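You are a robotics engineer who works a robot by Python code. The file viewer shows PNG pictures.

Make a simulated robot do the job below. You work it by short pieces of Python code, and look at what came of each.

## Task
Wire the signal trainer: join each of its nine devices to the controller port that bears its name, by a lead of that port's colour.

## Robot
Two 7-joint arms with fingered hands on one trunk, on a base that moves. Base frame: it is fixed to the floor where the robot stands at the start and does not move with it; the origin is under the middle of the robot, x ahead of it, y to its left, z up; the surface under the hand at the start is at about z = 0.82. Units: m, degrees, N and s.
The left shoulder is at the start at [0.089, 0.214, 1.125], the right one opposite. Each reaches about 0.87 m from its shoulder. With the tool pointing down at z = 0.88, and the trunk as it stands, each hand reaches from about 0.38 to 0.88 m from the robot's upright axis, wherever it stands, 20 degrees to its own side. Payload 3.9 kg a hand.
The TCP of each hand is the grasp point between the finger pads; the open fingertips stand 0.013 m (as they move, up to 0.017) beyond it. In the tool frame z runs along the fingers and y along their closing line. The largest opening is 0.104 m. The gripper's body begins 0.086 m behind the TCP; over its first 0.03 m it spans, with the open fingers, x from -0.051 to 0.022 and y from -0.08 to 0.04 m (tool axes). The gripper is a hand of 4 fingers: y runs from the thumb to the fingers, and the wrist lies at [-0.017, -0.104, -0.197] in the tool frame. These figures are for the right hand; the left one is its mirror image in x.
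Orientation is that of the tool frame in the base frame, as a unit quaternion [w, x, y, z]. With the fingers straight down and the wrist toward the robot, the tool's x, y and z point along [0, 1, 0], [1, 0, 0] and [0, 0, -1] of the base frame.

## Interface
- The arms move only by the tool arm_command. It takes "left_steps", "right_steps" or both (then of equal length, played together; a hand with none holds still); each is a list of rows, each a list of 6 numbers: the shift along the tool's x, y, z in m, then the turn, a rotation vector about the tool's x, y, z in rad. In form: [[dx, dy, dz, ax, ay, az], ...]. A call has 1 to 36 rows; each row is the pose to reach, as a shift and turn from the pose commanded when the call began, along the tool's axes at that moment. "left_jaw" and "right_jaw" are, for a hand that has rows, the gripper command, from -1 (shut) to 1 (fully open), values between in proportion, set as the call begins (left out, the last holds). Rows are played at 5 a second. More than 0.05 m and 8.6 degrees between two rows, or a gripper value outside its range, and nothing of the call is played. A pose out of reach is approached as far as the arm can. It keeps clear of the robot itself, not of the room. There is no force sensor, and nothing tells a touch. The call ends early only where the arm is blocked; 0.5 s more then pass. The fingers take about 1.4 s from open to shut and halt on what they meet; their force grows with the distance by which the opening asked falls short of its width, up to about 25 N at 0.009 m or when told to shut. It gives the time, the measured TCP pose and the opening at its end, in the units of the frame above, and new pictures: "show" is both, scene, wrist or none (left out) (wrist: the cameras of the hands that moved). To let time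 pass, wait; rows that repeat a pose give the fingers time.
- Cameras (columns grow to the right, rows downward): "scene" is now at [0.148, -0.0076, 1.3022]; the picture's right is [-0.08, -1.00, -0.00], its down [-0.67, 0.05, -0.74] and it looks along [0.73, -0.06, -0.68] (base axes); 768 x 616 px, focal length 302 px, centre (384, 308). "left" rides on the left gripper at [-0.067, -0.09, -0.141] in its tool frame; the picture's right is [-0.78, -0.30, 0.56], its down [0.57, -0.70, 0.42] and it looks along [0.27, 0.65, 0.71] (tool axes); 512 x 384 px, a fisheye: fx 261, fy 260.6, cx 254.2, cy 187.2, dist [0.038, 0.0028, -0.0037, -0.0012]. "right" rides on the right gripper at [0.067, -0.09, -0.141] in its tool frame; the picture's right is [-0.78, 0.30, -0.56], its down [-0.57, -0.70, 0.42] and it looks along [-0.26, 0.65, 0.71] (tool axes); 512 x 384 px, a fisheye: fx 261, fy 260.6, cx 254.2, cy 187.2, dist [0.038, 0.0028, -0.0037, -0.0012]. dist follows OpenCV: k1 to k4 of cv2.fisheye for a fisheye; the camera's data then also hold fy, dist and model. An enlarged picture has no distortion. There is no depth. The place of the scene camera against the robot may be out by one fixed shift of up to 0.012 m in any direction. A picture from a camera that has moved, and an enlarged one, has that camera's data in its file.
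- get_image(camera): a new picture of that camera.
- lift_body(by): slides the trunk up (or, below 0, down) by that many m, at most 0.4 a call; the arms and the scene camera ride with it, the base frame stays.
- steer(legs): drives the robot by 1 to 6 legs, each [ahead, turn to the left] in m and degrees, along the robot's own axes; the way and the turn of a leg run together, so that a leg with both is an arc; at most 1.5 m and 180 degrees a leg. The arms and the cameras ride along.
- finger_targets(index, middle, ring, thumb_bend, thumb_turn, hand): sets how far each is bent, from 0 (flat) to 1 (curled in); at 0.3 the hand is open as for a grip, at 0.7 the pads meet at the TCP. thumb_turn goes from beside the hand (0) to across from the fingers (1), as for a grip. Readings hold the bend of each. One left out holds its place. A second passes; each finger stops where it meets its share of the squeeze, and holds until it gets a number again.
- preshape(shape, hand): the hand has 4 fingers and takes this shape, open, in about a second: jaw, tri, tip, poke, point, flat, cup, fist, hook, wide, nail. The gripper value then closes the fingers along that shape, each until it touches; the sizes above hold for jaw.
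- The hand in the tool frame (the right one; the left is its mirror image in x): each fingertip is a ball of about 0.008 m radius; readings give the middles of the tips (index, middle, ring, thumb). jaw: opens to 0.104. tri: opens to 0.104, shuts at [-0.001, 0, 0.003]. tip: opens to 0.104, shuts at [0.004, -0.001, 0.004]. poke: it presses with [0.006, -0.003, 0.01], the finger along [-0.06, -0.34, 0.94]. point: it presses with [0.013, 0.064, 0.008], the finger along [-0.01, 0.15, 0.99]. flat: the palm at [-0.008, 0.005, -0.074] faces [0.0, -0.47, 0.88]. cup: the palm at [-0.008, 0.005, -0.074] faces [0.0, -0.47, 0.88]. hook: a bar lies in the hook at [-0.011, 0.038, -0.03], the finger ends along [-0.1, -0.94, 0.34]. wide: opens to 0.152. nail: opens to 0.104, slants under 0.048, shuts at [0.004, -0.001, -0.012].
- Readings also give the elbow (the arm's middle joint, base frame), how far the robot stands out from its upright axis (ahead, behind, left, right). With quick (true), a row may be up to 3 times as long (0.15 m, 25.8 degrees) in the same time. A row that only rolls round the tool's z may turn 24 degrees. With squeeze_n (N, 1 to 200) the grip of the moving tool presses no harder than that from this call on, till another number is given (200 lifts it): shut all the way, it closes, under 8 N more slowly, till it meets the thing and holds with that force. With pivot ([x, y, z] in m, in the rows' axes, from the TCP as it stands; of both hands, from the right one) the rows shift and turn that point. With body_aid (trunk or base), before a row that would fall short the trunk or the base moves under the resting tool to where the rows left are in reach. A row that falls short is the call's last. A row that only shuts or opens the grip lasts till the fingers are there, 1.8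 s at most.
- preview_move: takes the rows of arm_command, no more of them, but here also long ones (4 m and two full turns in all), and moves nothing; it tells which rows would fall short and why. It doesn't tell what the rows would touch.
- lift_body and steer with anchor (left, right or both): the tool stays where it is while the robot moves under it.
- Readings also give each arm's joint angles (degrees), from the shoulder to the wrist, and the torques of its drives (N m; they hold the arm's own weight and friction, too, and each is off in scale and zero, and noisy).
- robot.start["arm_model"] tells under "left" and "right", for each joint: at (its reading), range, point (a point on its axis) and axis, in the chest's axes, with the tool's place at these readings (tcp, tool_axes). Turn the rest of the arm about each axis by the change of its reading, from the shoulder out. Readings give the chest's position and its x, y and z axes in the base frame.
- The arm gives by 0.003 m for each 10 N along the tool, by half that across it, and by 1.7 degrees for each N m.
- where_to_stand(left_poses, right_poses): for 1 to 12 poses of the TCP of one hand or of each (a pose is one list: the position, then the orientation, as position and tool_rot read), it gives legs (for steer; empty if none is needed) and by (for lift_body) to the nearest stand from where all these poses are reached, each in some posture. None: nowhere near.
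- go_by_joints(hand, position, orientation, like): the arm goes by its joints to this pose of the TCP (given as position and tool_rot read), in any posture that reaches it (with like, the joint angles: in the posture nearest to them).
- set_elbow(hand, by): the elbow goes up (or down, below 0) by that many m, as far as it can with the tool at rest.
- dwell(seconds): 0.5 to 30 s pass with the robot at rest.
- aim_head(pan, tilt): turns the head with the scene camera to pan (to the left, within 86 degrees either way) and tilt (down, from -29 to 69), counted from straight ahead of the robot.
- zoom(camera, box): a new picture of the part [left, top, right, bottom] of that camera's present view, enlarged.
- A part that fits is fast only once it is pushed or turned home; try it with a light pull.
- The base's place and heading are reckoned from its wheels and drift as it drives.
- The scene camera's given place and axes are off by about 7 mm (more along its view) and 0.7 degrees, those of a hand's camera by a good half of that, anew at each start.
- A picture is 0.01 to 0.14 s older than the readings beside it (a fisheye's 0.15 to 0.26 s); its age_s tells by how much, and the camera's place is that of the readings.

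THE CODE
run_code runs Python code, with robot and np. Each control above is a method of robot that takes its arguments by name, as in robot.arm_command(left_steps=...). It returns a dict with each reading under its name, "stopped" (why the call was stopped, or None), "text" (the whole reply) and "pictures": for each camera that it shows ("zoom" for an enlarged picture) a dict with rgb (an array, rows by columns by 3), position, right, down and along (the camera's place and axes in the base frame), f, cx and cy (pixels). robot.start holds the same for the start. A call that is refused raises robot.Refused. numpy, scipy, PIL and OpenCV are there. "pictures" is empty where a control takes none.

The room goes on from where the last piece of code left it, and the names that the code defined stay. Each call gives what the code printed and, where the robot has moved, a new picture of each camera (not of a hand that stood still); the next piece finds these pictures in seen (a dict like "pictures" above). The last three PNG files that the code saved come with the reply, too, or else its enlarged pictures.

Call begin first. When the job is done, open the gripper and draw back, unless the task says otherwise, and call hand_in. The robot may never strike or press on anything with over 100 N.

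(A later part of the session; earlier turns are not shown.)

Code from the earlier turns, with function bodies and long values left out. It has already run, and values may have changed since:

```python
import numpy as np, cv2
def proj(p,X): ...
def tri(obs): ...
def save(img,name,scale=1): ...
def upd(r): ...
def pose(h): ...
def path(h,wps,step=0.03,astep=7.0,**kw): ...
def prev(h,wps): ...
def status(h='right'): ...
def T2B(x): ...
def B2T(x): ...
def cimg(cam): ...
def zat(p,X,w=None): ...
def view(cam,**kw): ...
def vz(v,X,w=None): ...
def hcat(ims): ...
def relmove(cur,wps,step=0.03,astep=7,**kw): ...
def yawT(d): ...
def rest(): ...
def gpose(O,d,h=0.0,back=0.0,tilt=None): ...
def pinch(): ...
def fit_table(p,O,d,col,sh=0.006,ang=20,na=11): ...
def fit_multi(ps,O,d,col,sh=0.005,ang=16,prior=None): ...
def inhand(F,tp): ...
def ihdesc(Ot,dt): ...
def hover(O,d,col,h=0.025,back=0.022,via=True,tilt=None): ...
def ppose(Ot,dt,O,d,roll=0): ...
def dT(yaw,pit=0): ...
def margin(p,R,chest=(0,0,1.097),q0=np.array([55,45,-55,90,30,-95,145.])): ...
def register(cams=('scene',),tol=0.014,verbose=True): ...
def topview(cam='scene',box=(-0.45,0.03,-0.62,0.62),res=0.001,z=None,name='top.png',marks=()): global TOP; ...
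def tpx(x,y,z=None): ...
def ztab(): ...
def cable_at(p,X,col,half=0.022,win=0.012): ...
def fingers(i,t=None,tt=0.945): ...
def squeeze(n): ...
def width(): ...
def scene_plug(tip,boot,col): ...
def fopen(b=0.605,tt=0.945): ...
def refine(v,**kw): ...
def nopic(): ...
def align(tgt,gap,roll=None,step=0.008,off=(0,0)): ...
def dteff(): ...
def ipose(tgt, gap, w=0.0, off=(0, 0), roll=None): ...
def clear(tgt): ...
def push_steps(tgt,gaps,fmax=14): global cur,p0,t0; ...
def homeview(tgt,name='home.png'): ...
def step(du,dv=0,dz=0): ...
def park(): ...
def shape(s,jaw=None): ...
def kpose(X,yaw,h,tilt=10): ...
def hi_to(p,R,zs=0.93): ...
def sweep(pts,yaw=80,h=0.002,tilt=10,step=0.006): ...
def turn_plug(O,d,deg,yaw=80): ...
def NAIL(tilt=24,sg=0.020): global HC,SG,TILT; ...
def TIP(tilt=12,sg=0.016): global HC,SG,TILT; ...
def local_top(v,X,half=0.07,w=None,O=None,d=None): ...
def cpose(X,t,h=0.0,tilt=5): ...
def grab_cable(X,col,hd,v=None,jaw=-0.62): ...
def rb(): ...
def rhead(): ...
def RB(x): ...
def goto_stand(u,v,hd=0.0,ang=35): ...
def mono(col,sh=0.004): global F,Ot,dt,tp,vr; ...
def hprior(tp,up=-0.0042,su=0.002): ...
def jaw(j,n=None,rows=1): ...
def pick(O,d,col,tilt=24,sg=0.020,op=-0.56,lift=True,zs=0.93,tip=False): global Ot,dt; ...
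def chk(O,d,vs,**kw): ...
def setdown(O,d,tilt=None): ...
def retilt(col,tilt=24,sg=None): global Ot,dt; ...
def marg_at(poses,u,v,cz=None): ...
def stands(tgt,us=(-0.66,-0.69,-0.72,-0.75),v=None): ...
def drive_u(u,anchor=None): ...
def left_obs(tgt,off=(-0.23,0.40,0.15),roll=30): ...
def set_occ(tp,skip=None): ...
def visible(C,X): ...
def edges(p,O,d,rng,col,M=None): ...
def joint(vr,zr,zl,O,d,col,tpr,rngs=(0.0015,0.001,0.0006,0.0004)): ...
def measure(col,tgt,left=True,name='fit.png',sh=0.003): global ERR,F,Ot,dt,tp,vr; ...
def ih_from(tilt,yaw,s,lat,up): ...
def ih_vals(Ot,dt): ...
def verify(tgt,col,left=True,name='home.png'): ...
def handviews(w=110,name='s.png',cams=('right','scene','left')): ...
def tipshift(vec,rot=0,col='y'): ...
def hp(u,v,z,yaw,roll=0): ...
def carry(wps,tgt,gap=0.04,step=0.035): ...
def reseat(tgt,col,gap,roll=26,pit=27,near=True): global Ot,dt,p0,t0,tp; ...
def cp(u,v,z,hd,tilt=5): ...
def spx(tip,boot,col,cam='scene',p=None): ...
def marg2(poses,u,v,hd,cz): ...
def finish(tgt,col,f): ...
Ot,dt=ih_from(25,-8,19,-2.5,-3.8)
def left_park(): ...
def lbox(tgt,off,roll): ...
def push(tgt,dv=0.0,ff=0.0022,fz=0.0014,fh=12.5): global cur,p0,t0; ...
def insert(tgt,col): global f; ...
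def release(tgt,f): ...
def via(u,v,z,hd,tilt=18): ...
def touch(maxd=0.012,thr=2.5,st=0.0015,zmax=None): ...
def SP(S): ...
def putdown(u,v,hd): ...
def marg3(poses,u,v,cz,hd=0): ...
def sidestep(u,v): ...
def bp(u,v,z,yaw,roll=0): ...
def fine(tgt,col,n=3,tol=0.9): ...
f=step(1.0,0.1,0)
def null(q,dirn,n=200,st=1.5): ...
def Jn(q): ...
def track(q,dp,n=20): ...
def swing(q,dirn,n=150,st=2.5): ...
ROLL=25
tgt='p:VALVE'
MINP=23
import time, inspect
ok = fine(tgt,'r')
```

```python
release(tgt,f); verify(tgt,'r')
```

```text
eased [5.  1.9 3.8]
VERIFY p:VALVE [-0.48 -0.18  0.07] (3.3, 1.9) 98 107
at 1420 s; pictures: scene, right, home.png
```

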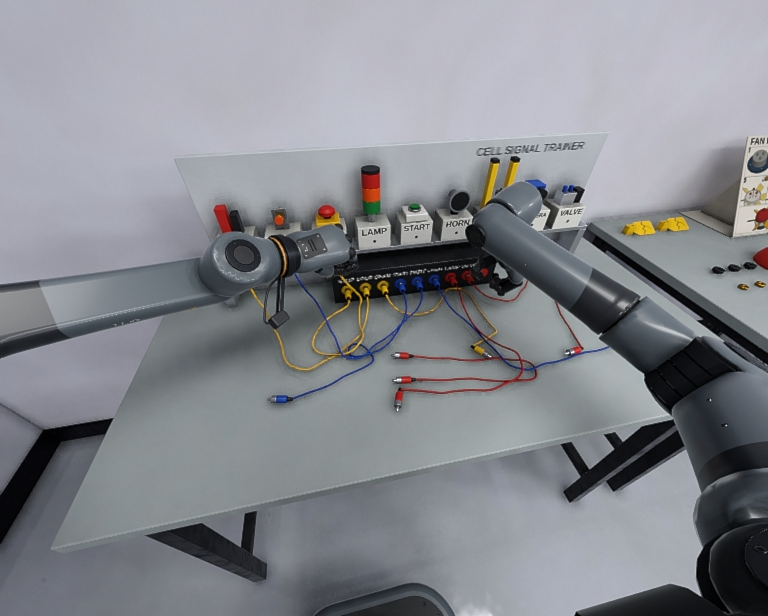

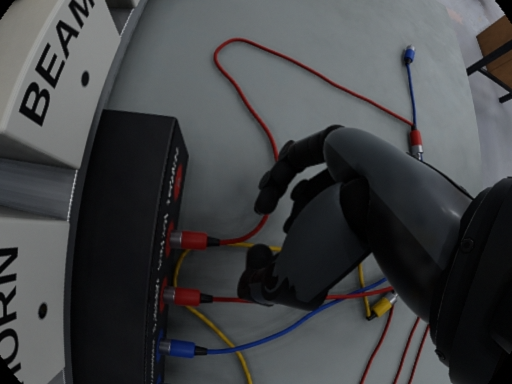

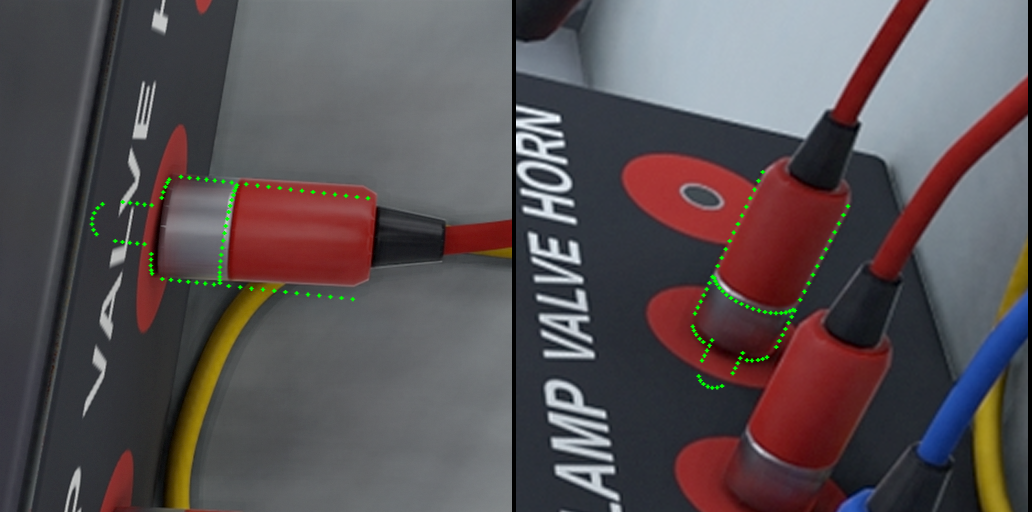

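```python
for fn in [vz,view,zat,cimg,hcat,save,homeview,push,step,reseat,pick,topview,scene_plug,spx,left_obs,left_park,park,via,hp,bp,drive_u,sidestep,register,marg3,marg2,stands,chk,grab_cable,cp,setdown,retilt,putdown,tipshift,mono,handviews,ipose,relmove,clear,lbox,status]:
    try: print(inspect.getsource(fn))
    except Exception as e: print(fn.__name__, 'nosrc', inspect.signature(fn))
z=robot.zoom(camera='right',box=[140,215,230,305])
from PIL import Image
Image.fromarray(z['pictures']['zoom']['rgb']).save('z.png')
```

```text
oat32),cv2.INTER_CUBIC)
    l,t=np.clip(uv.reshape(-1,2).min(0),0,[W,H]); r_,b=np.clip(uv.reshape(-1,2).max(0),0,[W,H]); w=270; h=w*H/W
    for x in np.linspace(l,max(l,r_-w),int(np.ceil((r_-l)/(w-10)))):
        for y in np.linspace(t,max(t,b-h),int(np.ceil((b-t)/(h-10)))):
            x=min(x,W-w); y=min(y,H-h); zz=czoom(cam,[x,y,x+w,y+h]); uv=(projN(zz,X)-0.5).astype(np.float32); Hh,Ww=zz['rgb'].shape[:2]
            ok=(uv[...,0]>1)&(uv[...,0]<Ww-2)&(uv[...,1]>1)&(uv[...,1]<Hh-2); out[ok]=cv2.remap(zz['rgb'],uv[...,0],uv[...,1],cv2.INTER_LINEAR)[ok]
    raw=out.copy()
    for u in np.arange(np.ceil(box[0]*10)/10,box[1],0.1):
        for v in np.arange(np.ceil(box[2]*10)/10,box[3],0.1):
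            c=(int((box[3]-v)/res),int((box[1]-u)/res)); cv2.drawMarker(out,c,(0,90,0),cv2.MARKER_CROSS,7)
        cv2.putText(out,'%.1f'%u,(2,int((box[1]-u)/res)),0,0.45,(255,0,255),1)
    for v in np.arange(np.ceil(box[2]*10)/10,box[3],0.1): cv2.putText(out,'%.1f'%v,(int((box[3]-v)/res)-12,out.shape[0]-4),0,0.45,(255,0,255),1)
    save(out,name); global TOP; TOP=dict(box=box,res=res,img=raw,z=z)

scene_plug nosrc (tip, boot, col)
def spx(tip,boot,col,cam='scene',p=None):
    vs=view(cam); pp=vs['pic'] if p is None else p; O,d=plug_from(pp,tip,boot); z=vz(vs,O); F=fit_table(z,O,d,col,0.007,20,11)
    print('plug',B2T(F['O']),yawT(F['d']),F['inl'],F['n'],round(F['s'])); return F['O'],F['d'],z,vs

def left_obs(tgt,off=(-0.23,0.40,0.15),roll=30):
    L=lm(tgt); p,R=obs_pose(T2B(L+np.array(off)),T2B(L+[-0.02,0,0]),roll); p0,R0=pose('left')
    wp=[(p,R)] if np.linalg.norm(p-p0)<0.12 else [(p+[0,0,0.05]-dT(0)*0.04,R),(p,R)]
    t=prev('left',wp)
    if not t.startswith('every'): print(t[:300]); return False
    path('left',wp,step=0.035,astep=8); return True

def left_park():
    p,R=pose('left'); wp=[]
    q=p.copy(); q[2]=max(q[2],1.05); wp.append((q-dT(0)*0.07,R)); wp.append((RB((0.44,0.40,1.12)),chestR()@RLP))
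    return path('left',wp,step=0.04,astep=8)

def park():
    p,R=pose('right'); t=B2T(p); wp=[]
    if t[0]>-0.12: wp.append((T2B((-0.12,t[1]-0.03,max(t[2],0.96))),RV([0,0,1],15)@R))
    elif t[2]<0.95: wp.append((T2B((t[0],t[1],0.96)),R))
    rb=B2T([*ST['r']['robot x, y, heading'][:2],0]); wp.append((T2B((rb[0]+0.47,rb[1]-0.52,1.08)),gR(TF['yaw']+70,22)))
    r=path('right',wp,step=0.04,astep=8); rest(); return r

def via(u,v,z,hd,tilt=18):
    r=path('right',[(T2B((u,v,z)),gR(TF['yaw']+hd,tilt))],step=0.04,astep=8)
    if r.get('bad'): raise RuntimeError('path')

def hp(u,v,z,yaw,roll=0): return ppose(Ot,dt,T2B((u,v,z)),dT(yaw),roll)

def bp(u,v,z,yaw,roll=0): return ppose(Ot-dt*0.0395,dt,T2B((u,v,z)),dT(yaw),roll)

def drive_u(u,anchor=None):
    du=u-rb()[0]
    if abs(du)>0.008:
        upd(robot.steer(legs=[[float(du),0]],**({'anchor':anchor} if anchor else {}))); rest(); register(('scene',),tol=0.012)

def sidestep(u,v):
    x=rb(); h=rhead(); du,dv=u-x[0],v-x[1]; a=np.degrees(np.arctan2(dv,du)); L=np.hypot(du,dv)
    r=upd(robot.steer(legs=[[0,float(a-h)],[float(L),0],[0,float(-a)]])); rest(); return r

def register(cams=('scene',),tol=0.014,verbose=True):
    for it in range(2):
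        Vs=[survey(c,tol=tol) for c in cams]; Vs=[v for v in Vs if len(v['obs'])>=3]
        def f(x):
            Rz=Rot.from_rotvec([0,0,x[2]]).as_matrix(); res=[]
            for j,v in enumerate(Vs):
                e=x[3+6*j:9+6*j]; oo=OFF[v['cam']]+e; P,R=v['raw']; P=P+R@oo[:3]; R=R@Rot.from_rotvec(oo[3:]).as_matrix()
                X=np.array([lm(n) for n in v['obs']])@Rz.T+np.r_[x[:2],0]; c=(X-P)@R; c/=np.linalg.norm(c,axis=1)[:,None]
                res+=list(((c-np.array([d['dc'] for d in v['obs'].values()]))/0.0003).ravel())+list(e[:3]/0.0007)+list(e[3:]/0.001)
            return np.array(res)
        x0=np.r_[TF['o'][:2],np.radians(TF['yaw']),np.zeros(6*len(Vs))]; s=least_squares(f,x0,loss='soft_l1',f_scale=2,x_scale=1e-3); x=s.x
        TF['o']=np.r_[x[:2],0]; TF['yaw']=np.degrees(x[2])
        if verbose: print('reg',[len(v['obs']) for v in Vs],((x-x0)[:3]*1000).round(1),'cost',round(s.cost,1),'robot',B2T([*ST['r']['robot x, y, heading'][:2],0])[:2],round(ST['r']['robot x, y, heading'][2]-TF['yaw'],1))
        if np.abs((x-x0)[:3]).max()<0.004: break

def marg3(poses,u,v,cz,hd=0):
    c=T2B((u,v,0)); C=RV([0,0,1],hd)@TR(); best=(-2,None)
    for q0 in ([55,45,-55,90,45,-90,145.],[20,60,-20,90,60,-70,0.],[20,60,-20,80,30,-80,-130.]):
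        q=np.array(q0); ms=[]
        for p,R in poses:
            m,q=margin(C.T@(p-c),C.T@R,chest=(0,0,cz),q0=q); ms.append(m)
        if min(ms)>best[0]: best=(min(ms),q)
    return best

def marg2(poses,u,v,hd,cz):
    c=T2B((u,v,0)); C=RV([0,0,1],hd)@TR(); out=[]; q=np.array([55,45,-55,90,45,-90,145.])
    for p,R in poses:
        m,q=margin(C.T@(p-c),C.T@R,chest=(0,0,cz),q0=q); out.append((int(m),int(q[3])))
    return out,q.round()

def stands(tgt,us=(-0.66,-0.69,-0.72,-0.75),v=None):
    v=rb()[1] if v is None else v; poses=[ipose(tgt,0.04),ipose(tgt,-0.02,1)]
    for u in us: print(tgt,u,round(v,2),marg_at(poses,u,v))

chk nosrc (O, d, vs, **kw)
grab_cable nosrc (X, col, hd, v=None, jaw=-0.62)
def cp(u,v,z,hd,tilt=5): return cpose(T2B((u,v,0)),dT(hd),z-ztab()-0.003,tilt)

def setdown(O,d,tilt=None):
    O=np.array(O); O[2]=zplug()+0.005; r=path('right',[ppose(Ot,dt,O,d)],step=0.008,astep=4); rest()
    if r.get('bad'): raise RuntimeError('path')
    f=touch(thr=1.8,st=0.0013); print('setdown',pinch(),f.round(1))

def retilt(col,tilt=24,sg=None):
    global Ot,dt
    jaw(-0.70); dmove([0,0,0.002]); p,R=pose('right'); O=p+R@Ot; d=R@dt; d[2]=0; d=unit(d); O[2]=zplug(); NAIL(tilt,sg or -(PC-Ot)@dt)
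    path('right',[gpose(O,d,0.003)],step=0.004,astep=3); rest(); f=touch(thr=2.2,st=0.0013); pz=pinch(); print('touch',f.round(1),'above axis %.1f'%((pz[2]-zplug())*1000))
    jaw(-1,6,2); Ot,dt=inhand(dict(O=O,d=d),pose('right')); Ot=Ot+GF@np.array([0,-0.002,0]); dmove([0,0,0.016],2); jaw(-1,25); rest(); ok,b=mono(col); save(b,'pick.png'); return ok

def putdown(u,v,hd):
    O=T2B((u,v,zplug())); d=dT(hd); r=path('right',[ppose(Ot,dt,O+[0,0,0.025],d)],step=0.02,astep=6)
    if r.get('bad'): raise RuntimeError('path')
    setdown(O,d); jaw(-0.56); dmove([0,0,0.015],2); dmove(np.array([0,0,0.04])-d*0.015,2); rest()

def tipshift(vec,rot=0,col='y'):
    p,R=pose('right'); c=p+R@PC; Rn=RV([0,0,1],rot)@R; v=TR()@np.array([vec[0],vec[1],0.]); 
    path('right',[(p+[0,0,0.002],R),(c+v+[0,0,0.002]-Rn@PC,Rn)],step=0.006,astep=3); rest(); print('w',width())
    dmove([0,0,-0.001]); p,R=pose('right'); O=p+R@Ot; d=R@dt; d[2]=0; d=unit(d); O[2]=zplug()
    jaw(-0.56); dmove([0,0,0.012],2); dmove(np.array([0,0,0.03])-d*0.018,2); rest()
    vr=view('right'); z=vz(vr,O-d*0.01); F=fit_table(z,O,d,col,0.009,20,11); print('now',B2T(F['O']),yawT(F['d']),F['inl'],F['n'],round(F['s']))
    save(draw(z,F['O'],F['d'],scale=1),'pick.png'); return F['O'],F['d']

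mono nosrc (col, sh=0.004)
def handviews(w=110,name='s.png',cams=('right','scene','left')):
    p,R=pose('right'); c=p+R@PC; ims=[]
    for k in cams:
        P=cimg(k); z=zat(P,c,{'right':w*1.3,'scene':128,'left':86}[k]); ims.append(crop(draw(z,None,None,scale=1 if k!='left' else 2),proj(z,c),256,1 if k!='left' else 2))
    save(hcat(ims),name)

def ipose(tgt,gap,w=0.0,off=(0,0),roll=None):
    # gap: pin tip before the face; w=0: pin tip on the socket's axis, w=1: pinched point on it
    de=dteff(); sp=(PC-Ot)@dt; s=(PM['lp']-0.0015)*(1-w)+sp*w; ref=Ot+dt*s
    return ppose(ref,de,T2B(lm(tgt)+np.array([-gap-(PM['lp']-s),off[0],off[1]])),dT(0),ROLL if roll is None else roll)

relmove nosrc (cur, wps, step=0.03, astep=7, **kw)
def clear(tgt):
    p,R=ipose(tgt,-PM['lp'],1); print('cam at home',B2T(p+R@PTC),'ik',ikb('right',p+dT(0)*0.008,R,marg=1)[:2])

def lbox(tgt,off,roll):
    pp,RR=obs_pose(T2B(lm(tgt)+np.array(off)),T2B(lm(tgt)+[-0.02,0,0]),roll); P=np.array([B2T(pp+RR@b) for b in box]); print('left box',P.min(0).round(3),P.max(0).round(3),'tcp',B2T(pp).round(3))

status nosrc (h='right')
at 1420 s; pictures: z.png
```

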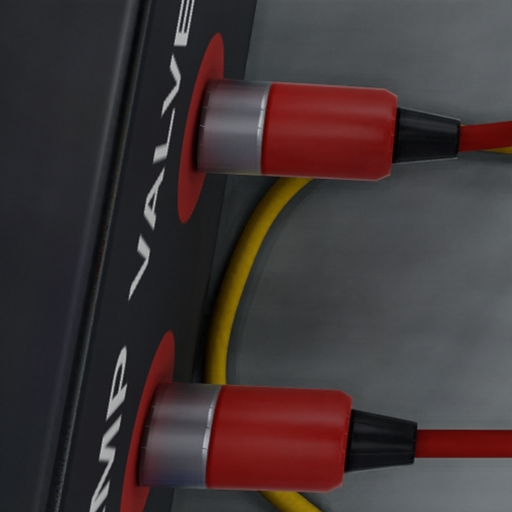

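```python
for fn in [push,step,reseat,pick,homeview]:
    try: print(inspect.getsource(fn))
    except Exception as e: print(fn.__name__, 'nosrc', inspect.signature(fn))
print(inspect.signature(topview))
left_park(); park()
topview((-0.42,0.02,-0.55,0.45),0.0008)
```

```text
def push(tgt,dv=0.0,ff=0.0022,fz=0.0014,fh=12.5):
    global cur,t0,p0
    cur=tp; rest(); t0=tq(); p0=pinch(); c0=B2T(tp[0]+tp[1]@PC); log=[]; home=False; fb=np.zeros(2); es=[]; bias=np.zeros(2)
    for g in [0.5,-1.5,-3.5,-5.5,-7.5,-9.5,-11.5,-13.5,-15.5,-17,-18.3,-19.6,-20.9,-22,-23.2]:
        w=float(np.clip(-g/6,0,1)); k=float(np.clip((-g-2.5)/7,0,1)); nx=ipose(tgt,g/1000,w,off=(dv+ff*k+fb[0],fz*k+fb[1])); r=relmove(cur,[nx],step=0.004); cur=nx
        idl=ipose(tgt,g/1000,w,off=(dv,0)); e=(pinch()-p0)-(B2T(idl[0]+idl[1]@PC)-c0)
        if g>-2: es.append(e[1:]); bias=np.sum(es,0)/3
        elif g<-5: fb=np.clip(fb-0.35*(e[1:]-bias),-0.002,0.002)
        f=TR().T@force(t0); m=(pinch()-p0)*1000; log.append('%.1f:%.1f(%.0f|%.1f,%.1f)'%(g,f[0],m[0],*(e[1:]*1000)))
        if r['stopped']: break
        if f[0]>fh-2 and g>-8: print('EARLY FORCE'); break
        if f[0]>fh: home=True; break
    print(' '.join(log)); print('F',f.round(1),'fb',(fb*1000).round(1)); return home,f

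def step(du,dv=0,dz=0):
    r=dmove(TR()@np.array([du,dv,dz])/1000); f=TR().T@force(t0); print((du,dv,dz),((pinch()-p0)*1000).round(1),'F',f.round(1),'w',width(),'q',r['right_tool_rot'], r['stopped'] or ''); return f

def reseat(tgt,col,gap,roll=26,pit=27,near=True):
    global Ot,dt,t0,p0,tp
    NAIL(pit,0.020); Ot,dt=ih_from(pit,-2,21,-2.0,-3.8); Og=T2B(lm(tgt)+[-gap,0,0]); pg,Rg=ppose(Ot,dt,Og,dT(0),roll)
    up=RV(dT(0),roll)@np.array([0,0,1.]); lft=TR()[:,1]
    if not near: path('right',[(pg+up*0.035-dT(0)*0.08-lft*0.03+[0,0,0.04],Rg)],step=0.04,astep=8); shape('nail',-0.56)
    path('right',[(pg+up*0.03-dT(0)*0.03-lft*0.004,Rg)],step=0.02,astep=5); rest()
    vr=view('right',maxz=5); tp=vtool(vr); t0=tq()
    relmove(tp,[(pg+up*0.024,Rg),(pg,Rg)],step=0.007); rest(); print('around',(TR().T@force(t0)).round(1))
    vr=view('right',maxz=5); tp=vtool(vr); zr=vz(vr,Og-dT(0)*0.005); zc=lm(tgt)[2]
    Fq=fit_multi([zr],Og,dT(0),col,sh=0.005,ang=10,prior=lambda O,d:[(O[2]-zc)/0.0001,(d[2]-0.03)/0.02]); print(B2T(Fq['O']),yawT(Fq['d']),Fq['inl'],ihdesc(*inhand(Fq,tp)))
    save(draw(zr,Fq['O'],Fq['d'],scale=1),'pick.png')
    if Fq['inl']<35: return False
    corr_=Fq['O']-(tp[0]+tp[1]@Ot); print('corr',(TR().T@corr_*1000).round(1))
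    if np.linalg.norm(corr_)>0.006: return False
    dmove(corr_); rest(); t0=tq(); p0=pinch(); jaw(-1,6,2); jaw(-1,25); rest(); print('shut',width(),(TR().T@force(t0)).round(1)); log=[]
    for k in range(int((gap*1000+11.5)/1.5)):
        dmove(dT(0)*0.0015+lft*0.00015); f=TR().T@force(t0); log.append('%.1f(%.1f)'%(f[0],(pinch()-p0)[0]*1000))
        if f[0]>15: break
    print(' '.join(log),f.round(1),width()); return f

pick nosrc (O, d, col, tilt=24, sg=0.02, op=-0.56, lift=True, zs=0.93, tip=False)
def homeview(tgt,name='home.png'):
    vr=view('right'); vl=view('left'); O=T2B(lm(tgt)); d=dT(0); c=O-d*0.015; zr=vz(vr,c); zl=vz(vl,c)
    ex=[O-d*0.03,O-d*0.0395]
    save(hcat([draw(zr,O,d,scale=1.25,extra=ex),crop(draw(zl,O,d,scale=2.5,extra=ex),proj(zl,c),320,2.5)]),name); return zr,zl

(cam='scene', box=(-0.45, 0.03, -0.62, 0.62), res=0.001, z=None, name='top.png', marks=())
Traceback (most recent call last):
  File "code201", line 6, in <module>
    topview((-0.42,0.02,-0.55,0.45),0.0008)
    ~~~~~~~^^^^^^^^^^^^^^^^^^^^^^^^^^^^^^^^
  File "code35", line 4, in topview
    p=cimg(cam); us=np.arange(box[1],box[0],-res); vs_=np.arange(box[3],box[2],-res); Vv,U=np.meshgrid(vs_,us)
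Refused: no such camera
at 1428 s; pictures: scene, right, left
```

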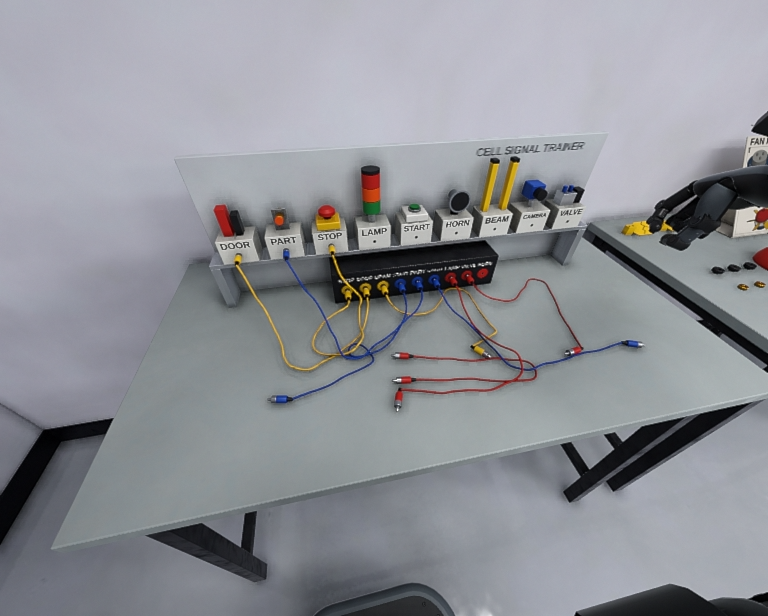

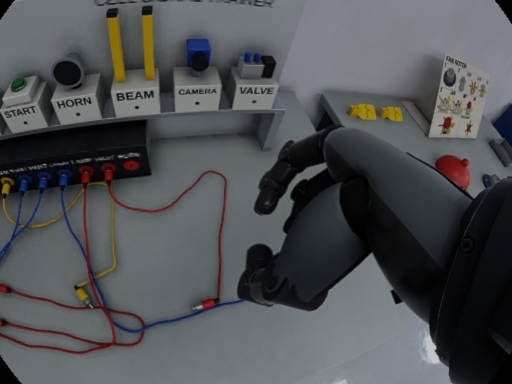

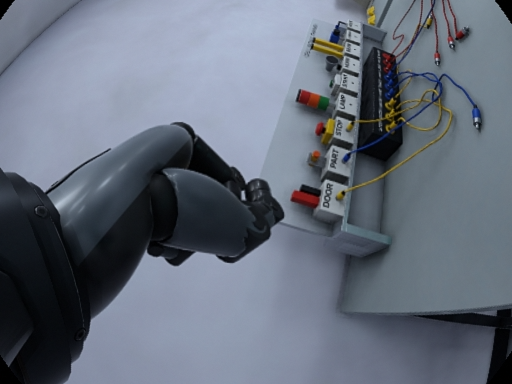

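```python
topview(box=(-0.42,0.02,-0.55,0.45),res=0.0008)
```

```text
at 1428 s; pictures: top.png
```

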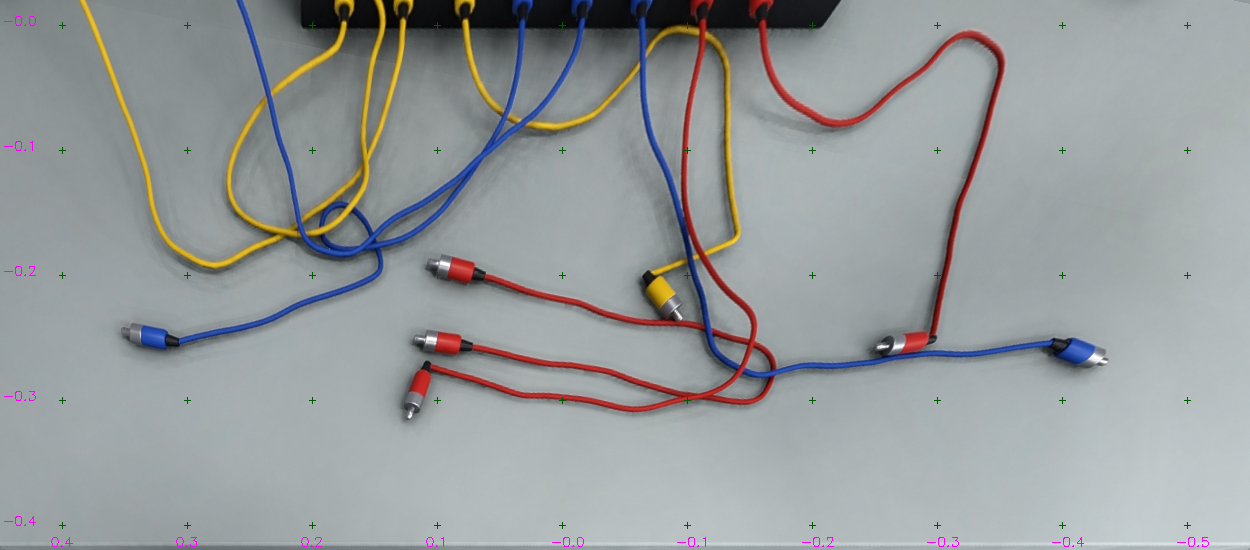

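```python
out=scene_plug((428,264),(487,275),'r')
O,d=out[0],out[1]
print(B2T(O),yawT(d))
NAIL(24,0.0205)
print(prev('right',[gpose(O,d,0.1),gpose(O,d,0.0)])[:200])
print(marg3([gpose(O,d,0.1),gpose(O,d,0.0)],*rb()[:2],1.125))
print(len(out))
```

```text
scene plug [-0.1936  0.1001  0.8259] (75.6, 0.1) 78 84 96
[-0.1936  0.1001  0.8259] (75.6, 0.1)
every row is in reach
right fingertips at the last pose, as now bent (base frame): [[0.691, -0.122, 0.827], [0.654, -0.13, 0.853], [0.638, -0.143, 0.854], [0.657, -0.101, 0.83]]
(np.float64(8.525523125460012), array([  7.0846,  34.1695, -31.3828, 126.465 ,   8.6319, -81.842 ,  82.7418]))
4
at 1428 s; pictures: scene, 3576_zoom.png, 3577_zoom.png, 3578_zoom.png
```

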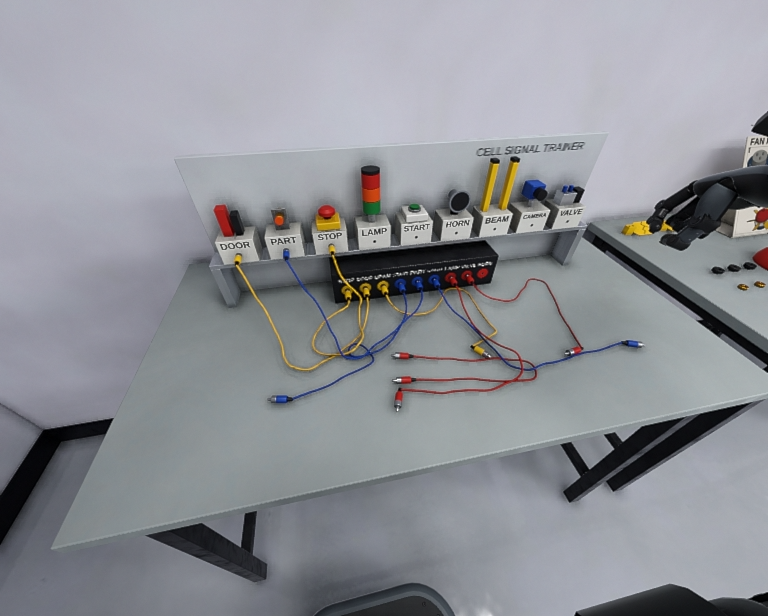

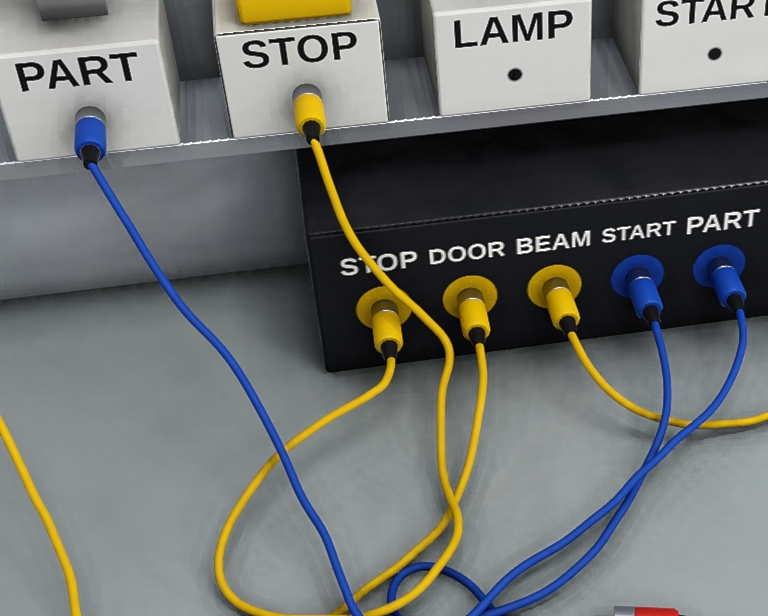

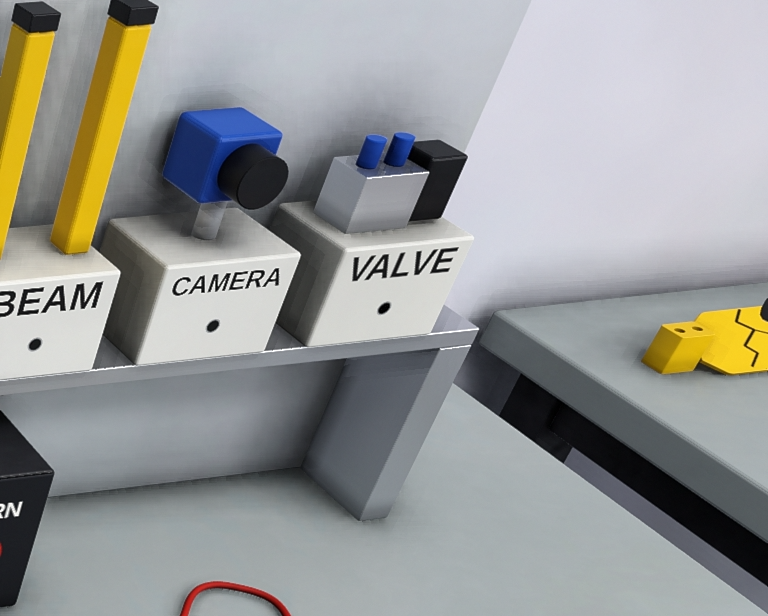

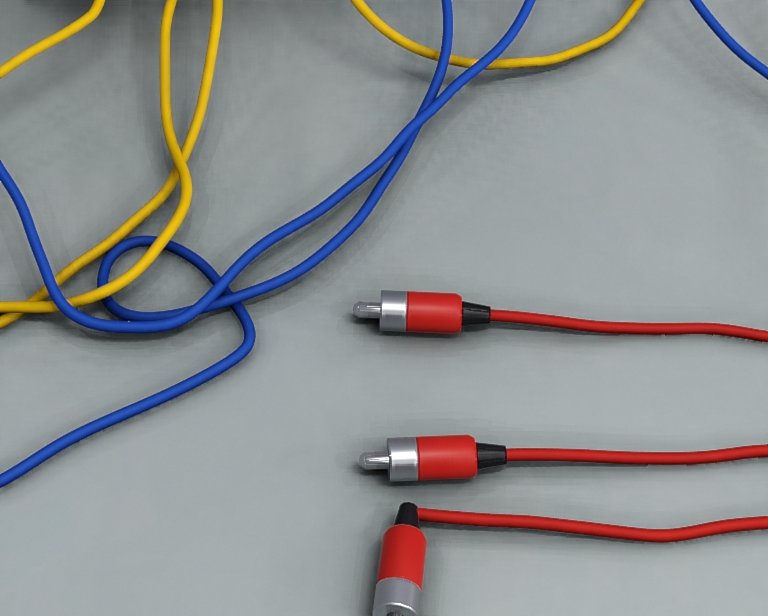

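```python
via(-0.22,-0.05,1.02,75)
res=pick(O,d,'r',tilt=24,sg=0.0205); print(res if not isinstance(res,tuple) else res[0]); print(width())
```

```text
hover e [-0.1  0.7 -0.4 -0.1  1.5  0.2] 4 plug [-0.1934  0.1002  0.8258] (75.7, 0.0) 70 75 88 moved [ 0.2  0.  -0.1]
touch [-0.2009  0.0804  0.8291] [ 1.8  0.8 -3.3] above axis 3.2
shut 25.9
inhand tilt 23.9 yaw -6.6 s 21.3 lat -2.7 up -4.0 56 66 [60] w 24.1 
True
24.1
at 1440 s; pictures: scene, right, pick.png
```

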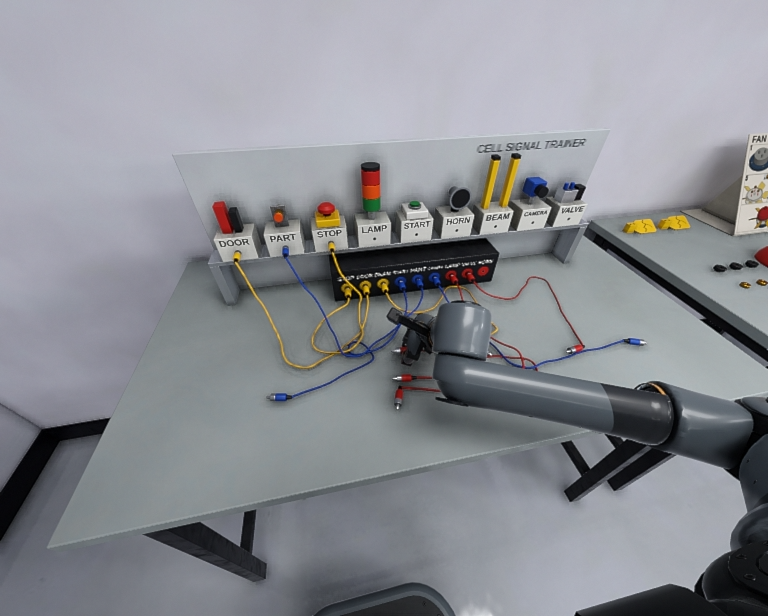

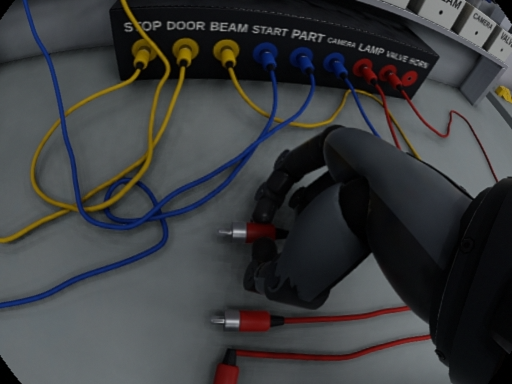

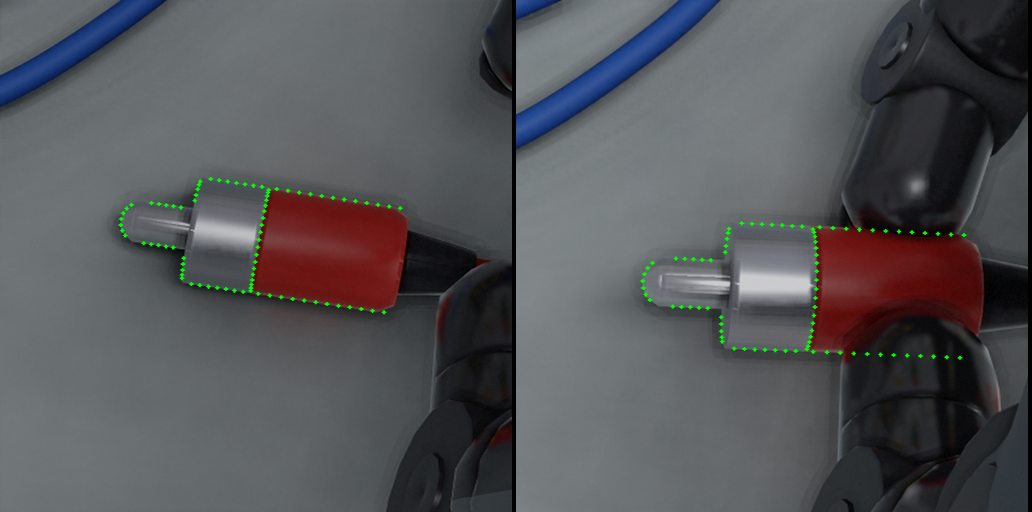

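```python
wp=[hp(-0.195,0.12,0.89,76),hp(-0.20,0.19,0.98,76),hp(-0.20,0.20,1.08,76)]
print(prev('right',wp)[:100])
r=path('right',wp,step=0.02,astep=6); rest(); print(width())
topview(box=(-0.42,0.02,-0.55,0.45),res=0.0008)
```

```text
every row is in reach
right fingertips at the last pose, as now bent (base frame): [[0.706, -0.02, 1
24.2
at 1444 s; pictures: scene, right, top.png
```

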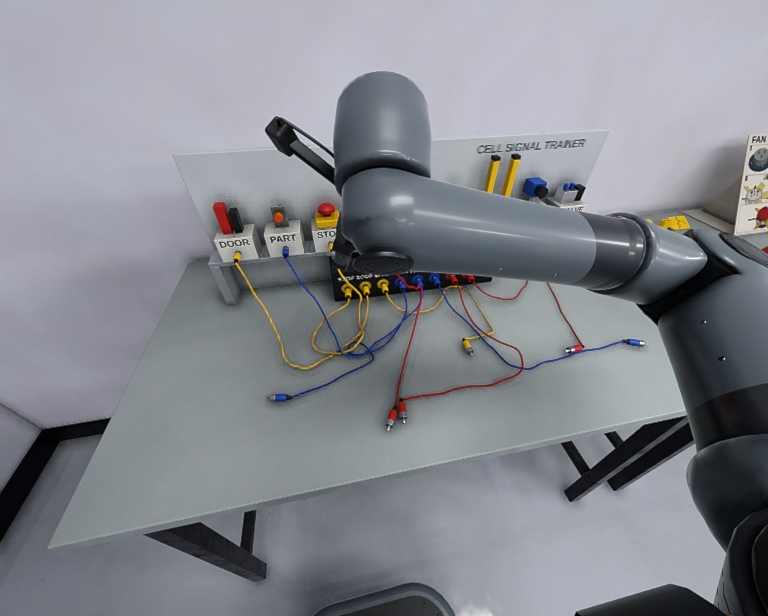

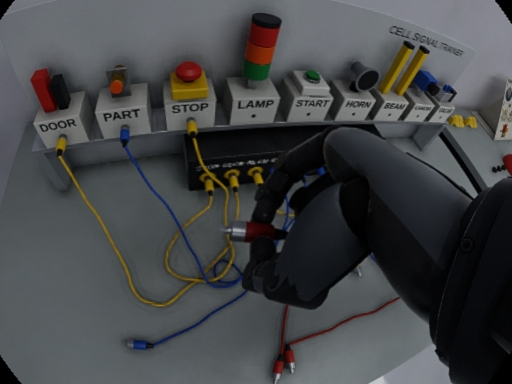

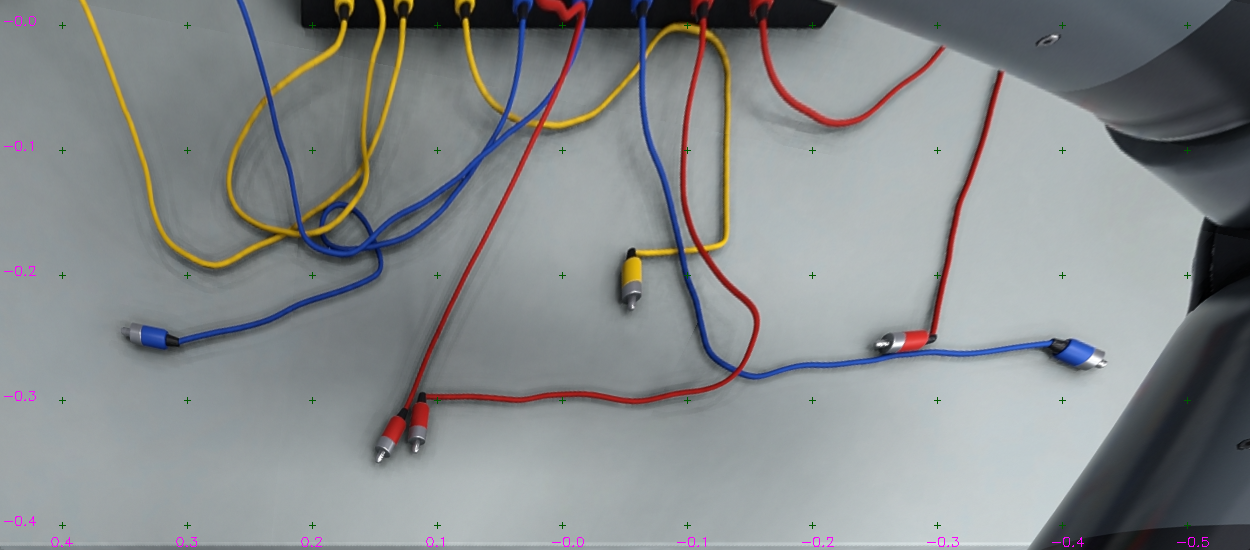

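```python
wp=[bp(-0.25,0.12,1.14,76)]
print(prev('right',wp)[:100])
r=path('right',wp,step=0.02,astep=6); rest()
upd(robot.lift_body(by=0.26)); rest(); print(width()); status()
p,R=pose('right'); print(B2T(p+R@(Ot-dt*0.0395)))
```

```text
every row is in reach
right fingertips at the last pose, as now bent (base frame): [[0.655, -0.048, 
24.2
right p [0.6474, -0.0418, 1.3898] q [-0.113, 0.925, 0.32, 0.172] w 0.0058 J [79.5, 70.3, -41.2, 138.2, 79.4, -103.3, 124.8] elbow [0.3652, -0.3237, 1.4442] chest [0.2118, 0.1698, 1.3733]
[-0.2509  0.1208  1.3991]
at 1450 s; pictures: scene, right, left
```

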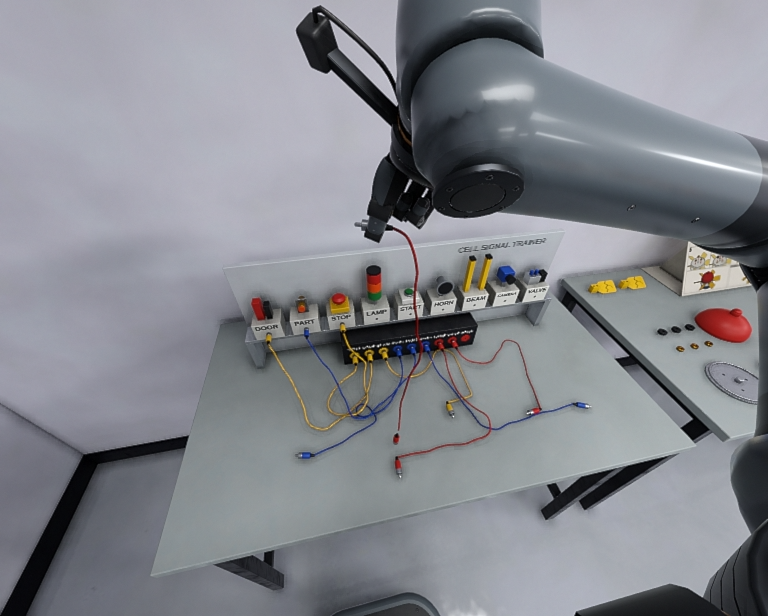

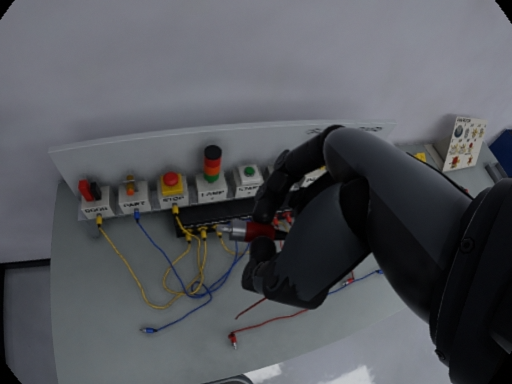

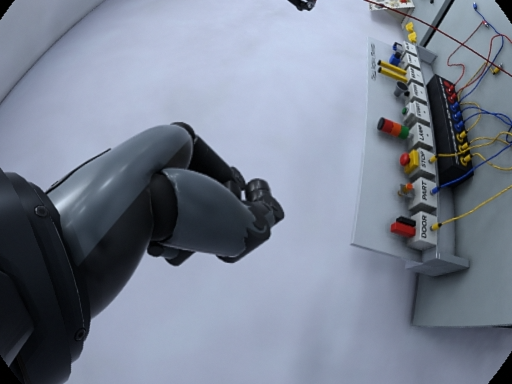

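```python
wp=[bp(-0.275,0.265,1.40,55)]
print(prev('right',wp)[:100])
r=path('right',wp,step=0.012,astep=3); robot.dwell(seconds=2.5); rest(); status()
P=cimg('scene'); save(P['rgb'],'s.png')
for X in [(-0.295,0.24,0.86),(-0.295,0.24,0.826)]: print(proj(P,T2B(X)))
```

```text
every row is in reach
right fingertips at the last pose, as now bent (base frame): [[0.675, 0.09, 1.
right p [0.6693, 0.098, 1.3895] q [-0.081, 0.967, 0.149, 0.191] w 0.0058 J [116.4, 44.5, -72.0, 121.4, 91.8, -106.4, 162.9] elbow [0.4482, -0.1879, 1.5566] chest [0.212, 0.1709, 1.378]
[342.657  461.6767]
[344.0448 467.4493]
at 1460 s; pictures: scene, right, s.png
```

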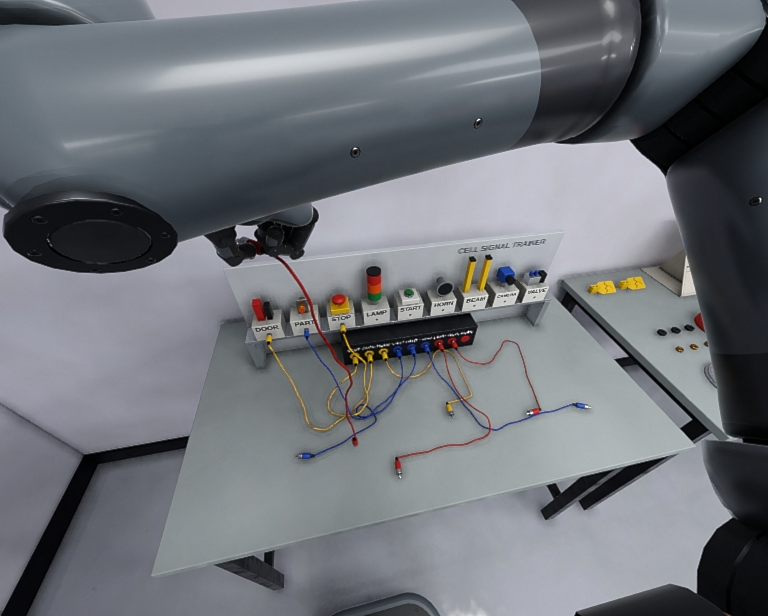

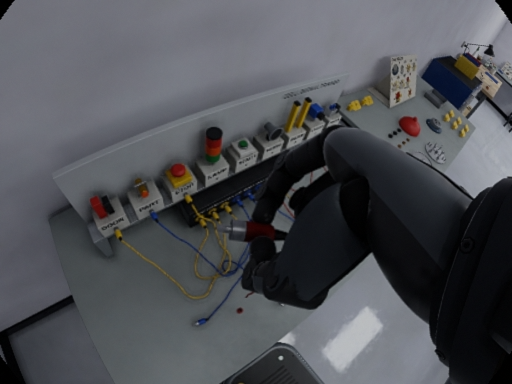

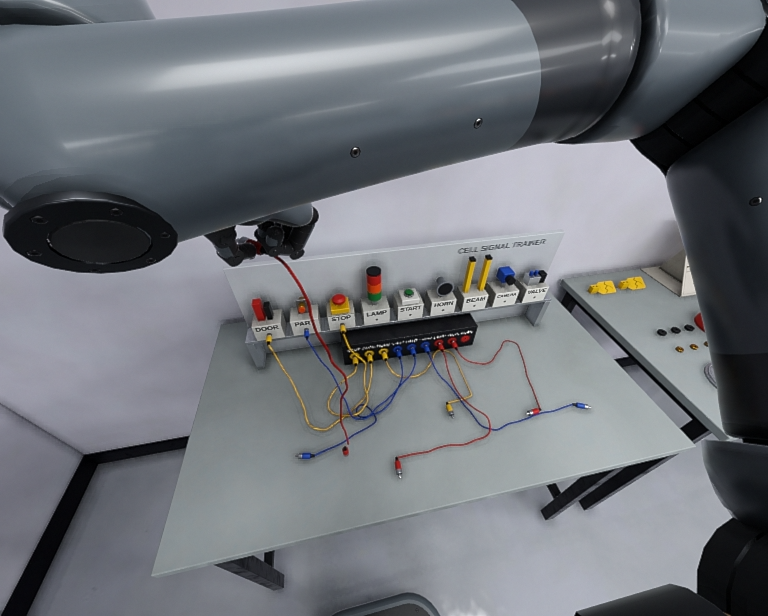

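```python
robot.dwell(seconds=8)
ims=[]
for k in range(3):
    P=cimg('scene'); ims.append(cv2.resize(P['rgb'][410:490,310:390],None,fx=4,fy=4,interpolation=cv2.INTER_CUBIC))
Q=cimg('right'); ims.append(cv2.resize(Q['rgb'][270:350,200:280],None,fx=4,fy=4,interpolation=cv2.INTER_CUBIC))
save(hcat(ims),'s.png'); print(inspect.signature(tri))
```

```text
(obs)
at 1471 s; pictures: scene, s.png
```

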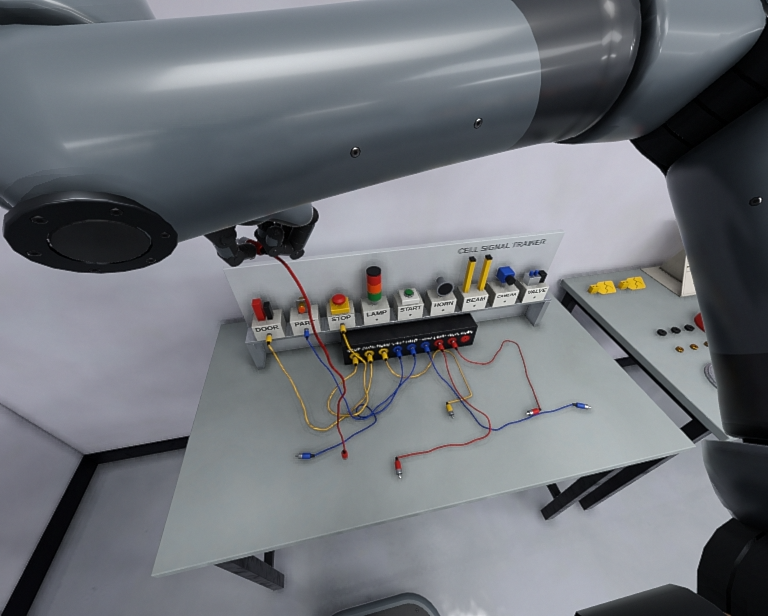

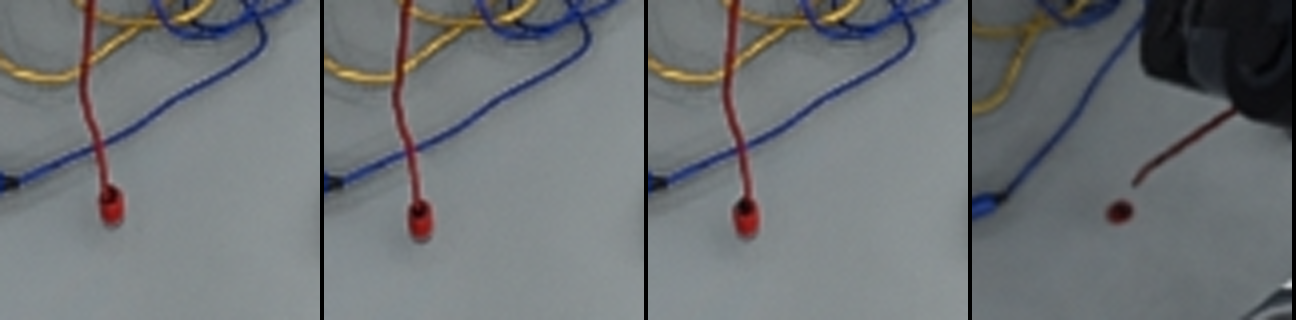

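```python
robot.dwell(seconds=10)
e=np.array([0.5,-0.866]); b0=np.array([-0.283,0.268])
def lay(x,z,hd): return bp(*(b0+e*x),z,hd)
wp=[lay(0,1.35,55),lay(0.01,1.338,55)]
wp2=[lay(0.10,1.30,52),lay(0.19,1.22,45),lay(0.25,1.14,35)]
print(prev('right',wp+wp2)[:100])
path('right',wp,step=0.012,astep=3)
path('right',wp2,step=0.03,astep=5); rest(); status()
```

```text
every row is in reach
right fingertips at the last pose, as now bent (base frame): [[0.727, -0.155, 
right p [0.726, -0.1448, 1.1314] q [-0.045, 0.977, -0.024, 0.205] w 0.0058 J [94.5, 60.9, -107.5, 122.3, 57.0, -83.1, 172.9] elbow [0.4129, -0.2887, 1.4588] chest [0.2119, 0.1684, 1.3773]
at 1489 s; pictures: scene, right
```

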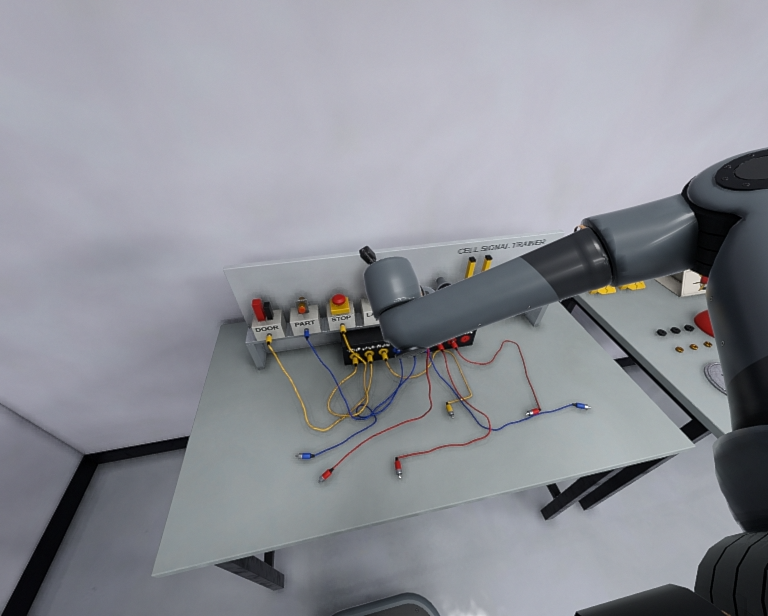

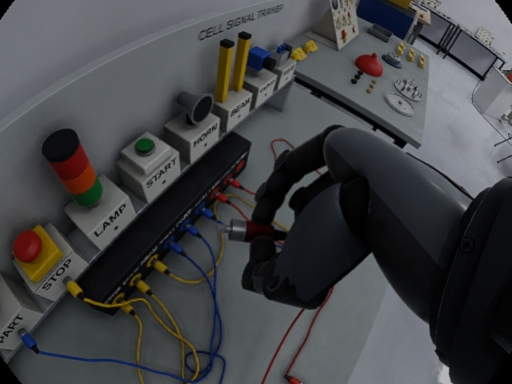

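```python
r=upd(robot.lift_body(by=-0.25,anchor='right')); print(r['stopped']); rest(); status()
register(('scene',))
tgt='p:HORN'; ROLL=25; MINP=23
clear(tgt); stands(tgt,us=(-0.72,))
```

```text
None
right p [0.7266, -0.1445, 1.1327] q [-0.046, 0.978, -0.024, 0.201] w 0.0058 J [116.0, 69.8, -90.8, 118.1, 85.2, -98.6, 151.6] elbow [0.3625, -0.2815, 1.3014] chest [0.2112, 0.1695, 1.1283]
reg [7] [-0.1 -0.2  0.1] cost 0.0 robot [-0.7185  0.22  ] 0.3
cam at home [ 0.0142 -0.1799  1.0284] ik (array([ 66.471 ,  60.313 , -71.3256,  68.7269,  75.2973, -78.0657, 145.1833]), np.float64(8.086046062555798e-06))
p:HORN -0.72 0.22 [(21, 88), (28, 67)]
at 1498 s; pictures: scene, left, 3648_zoom.png, 3649_zoom.png, 3650_zoom.png
```

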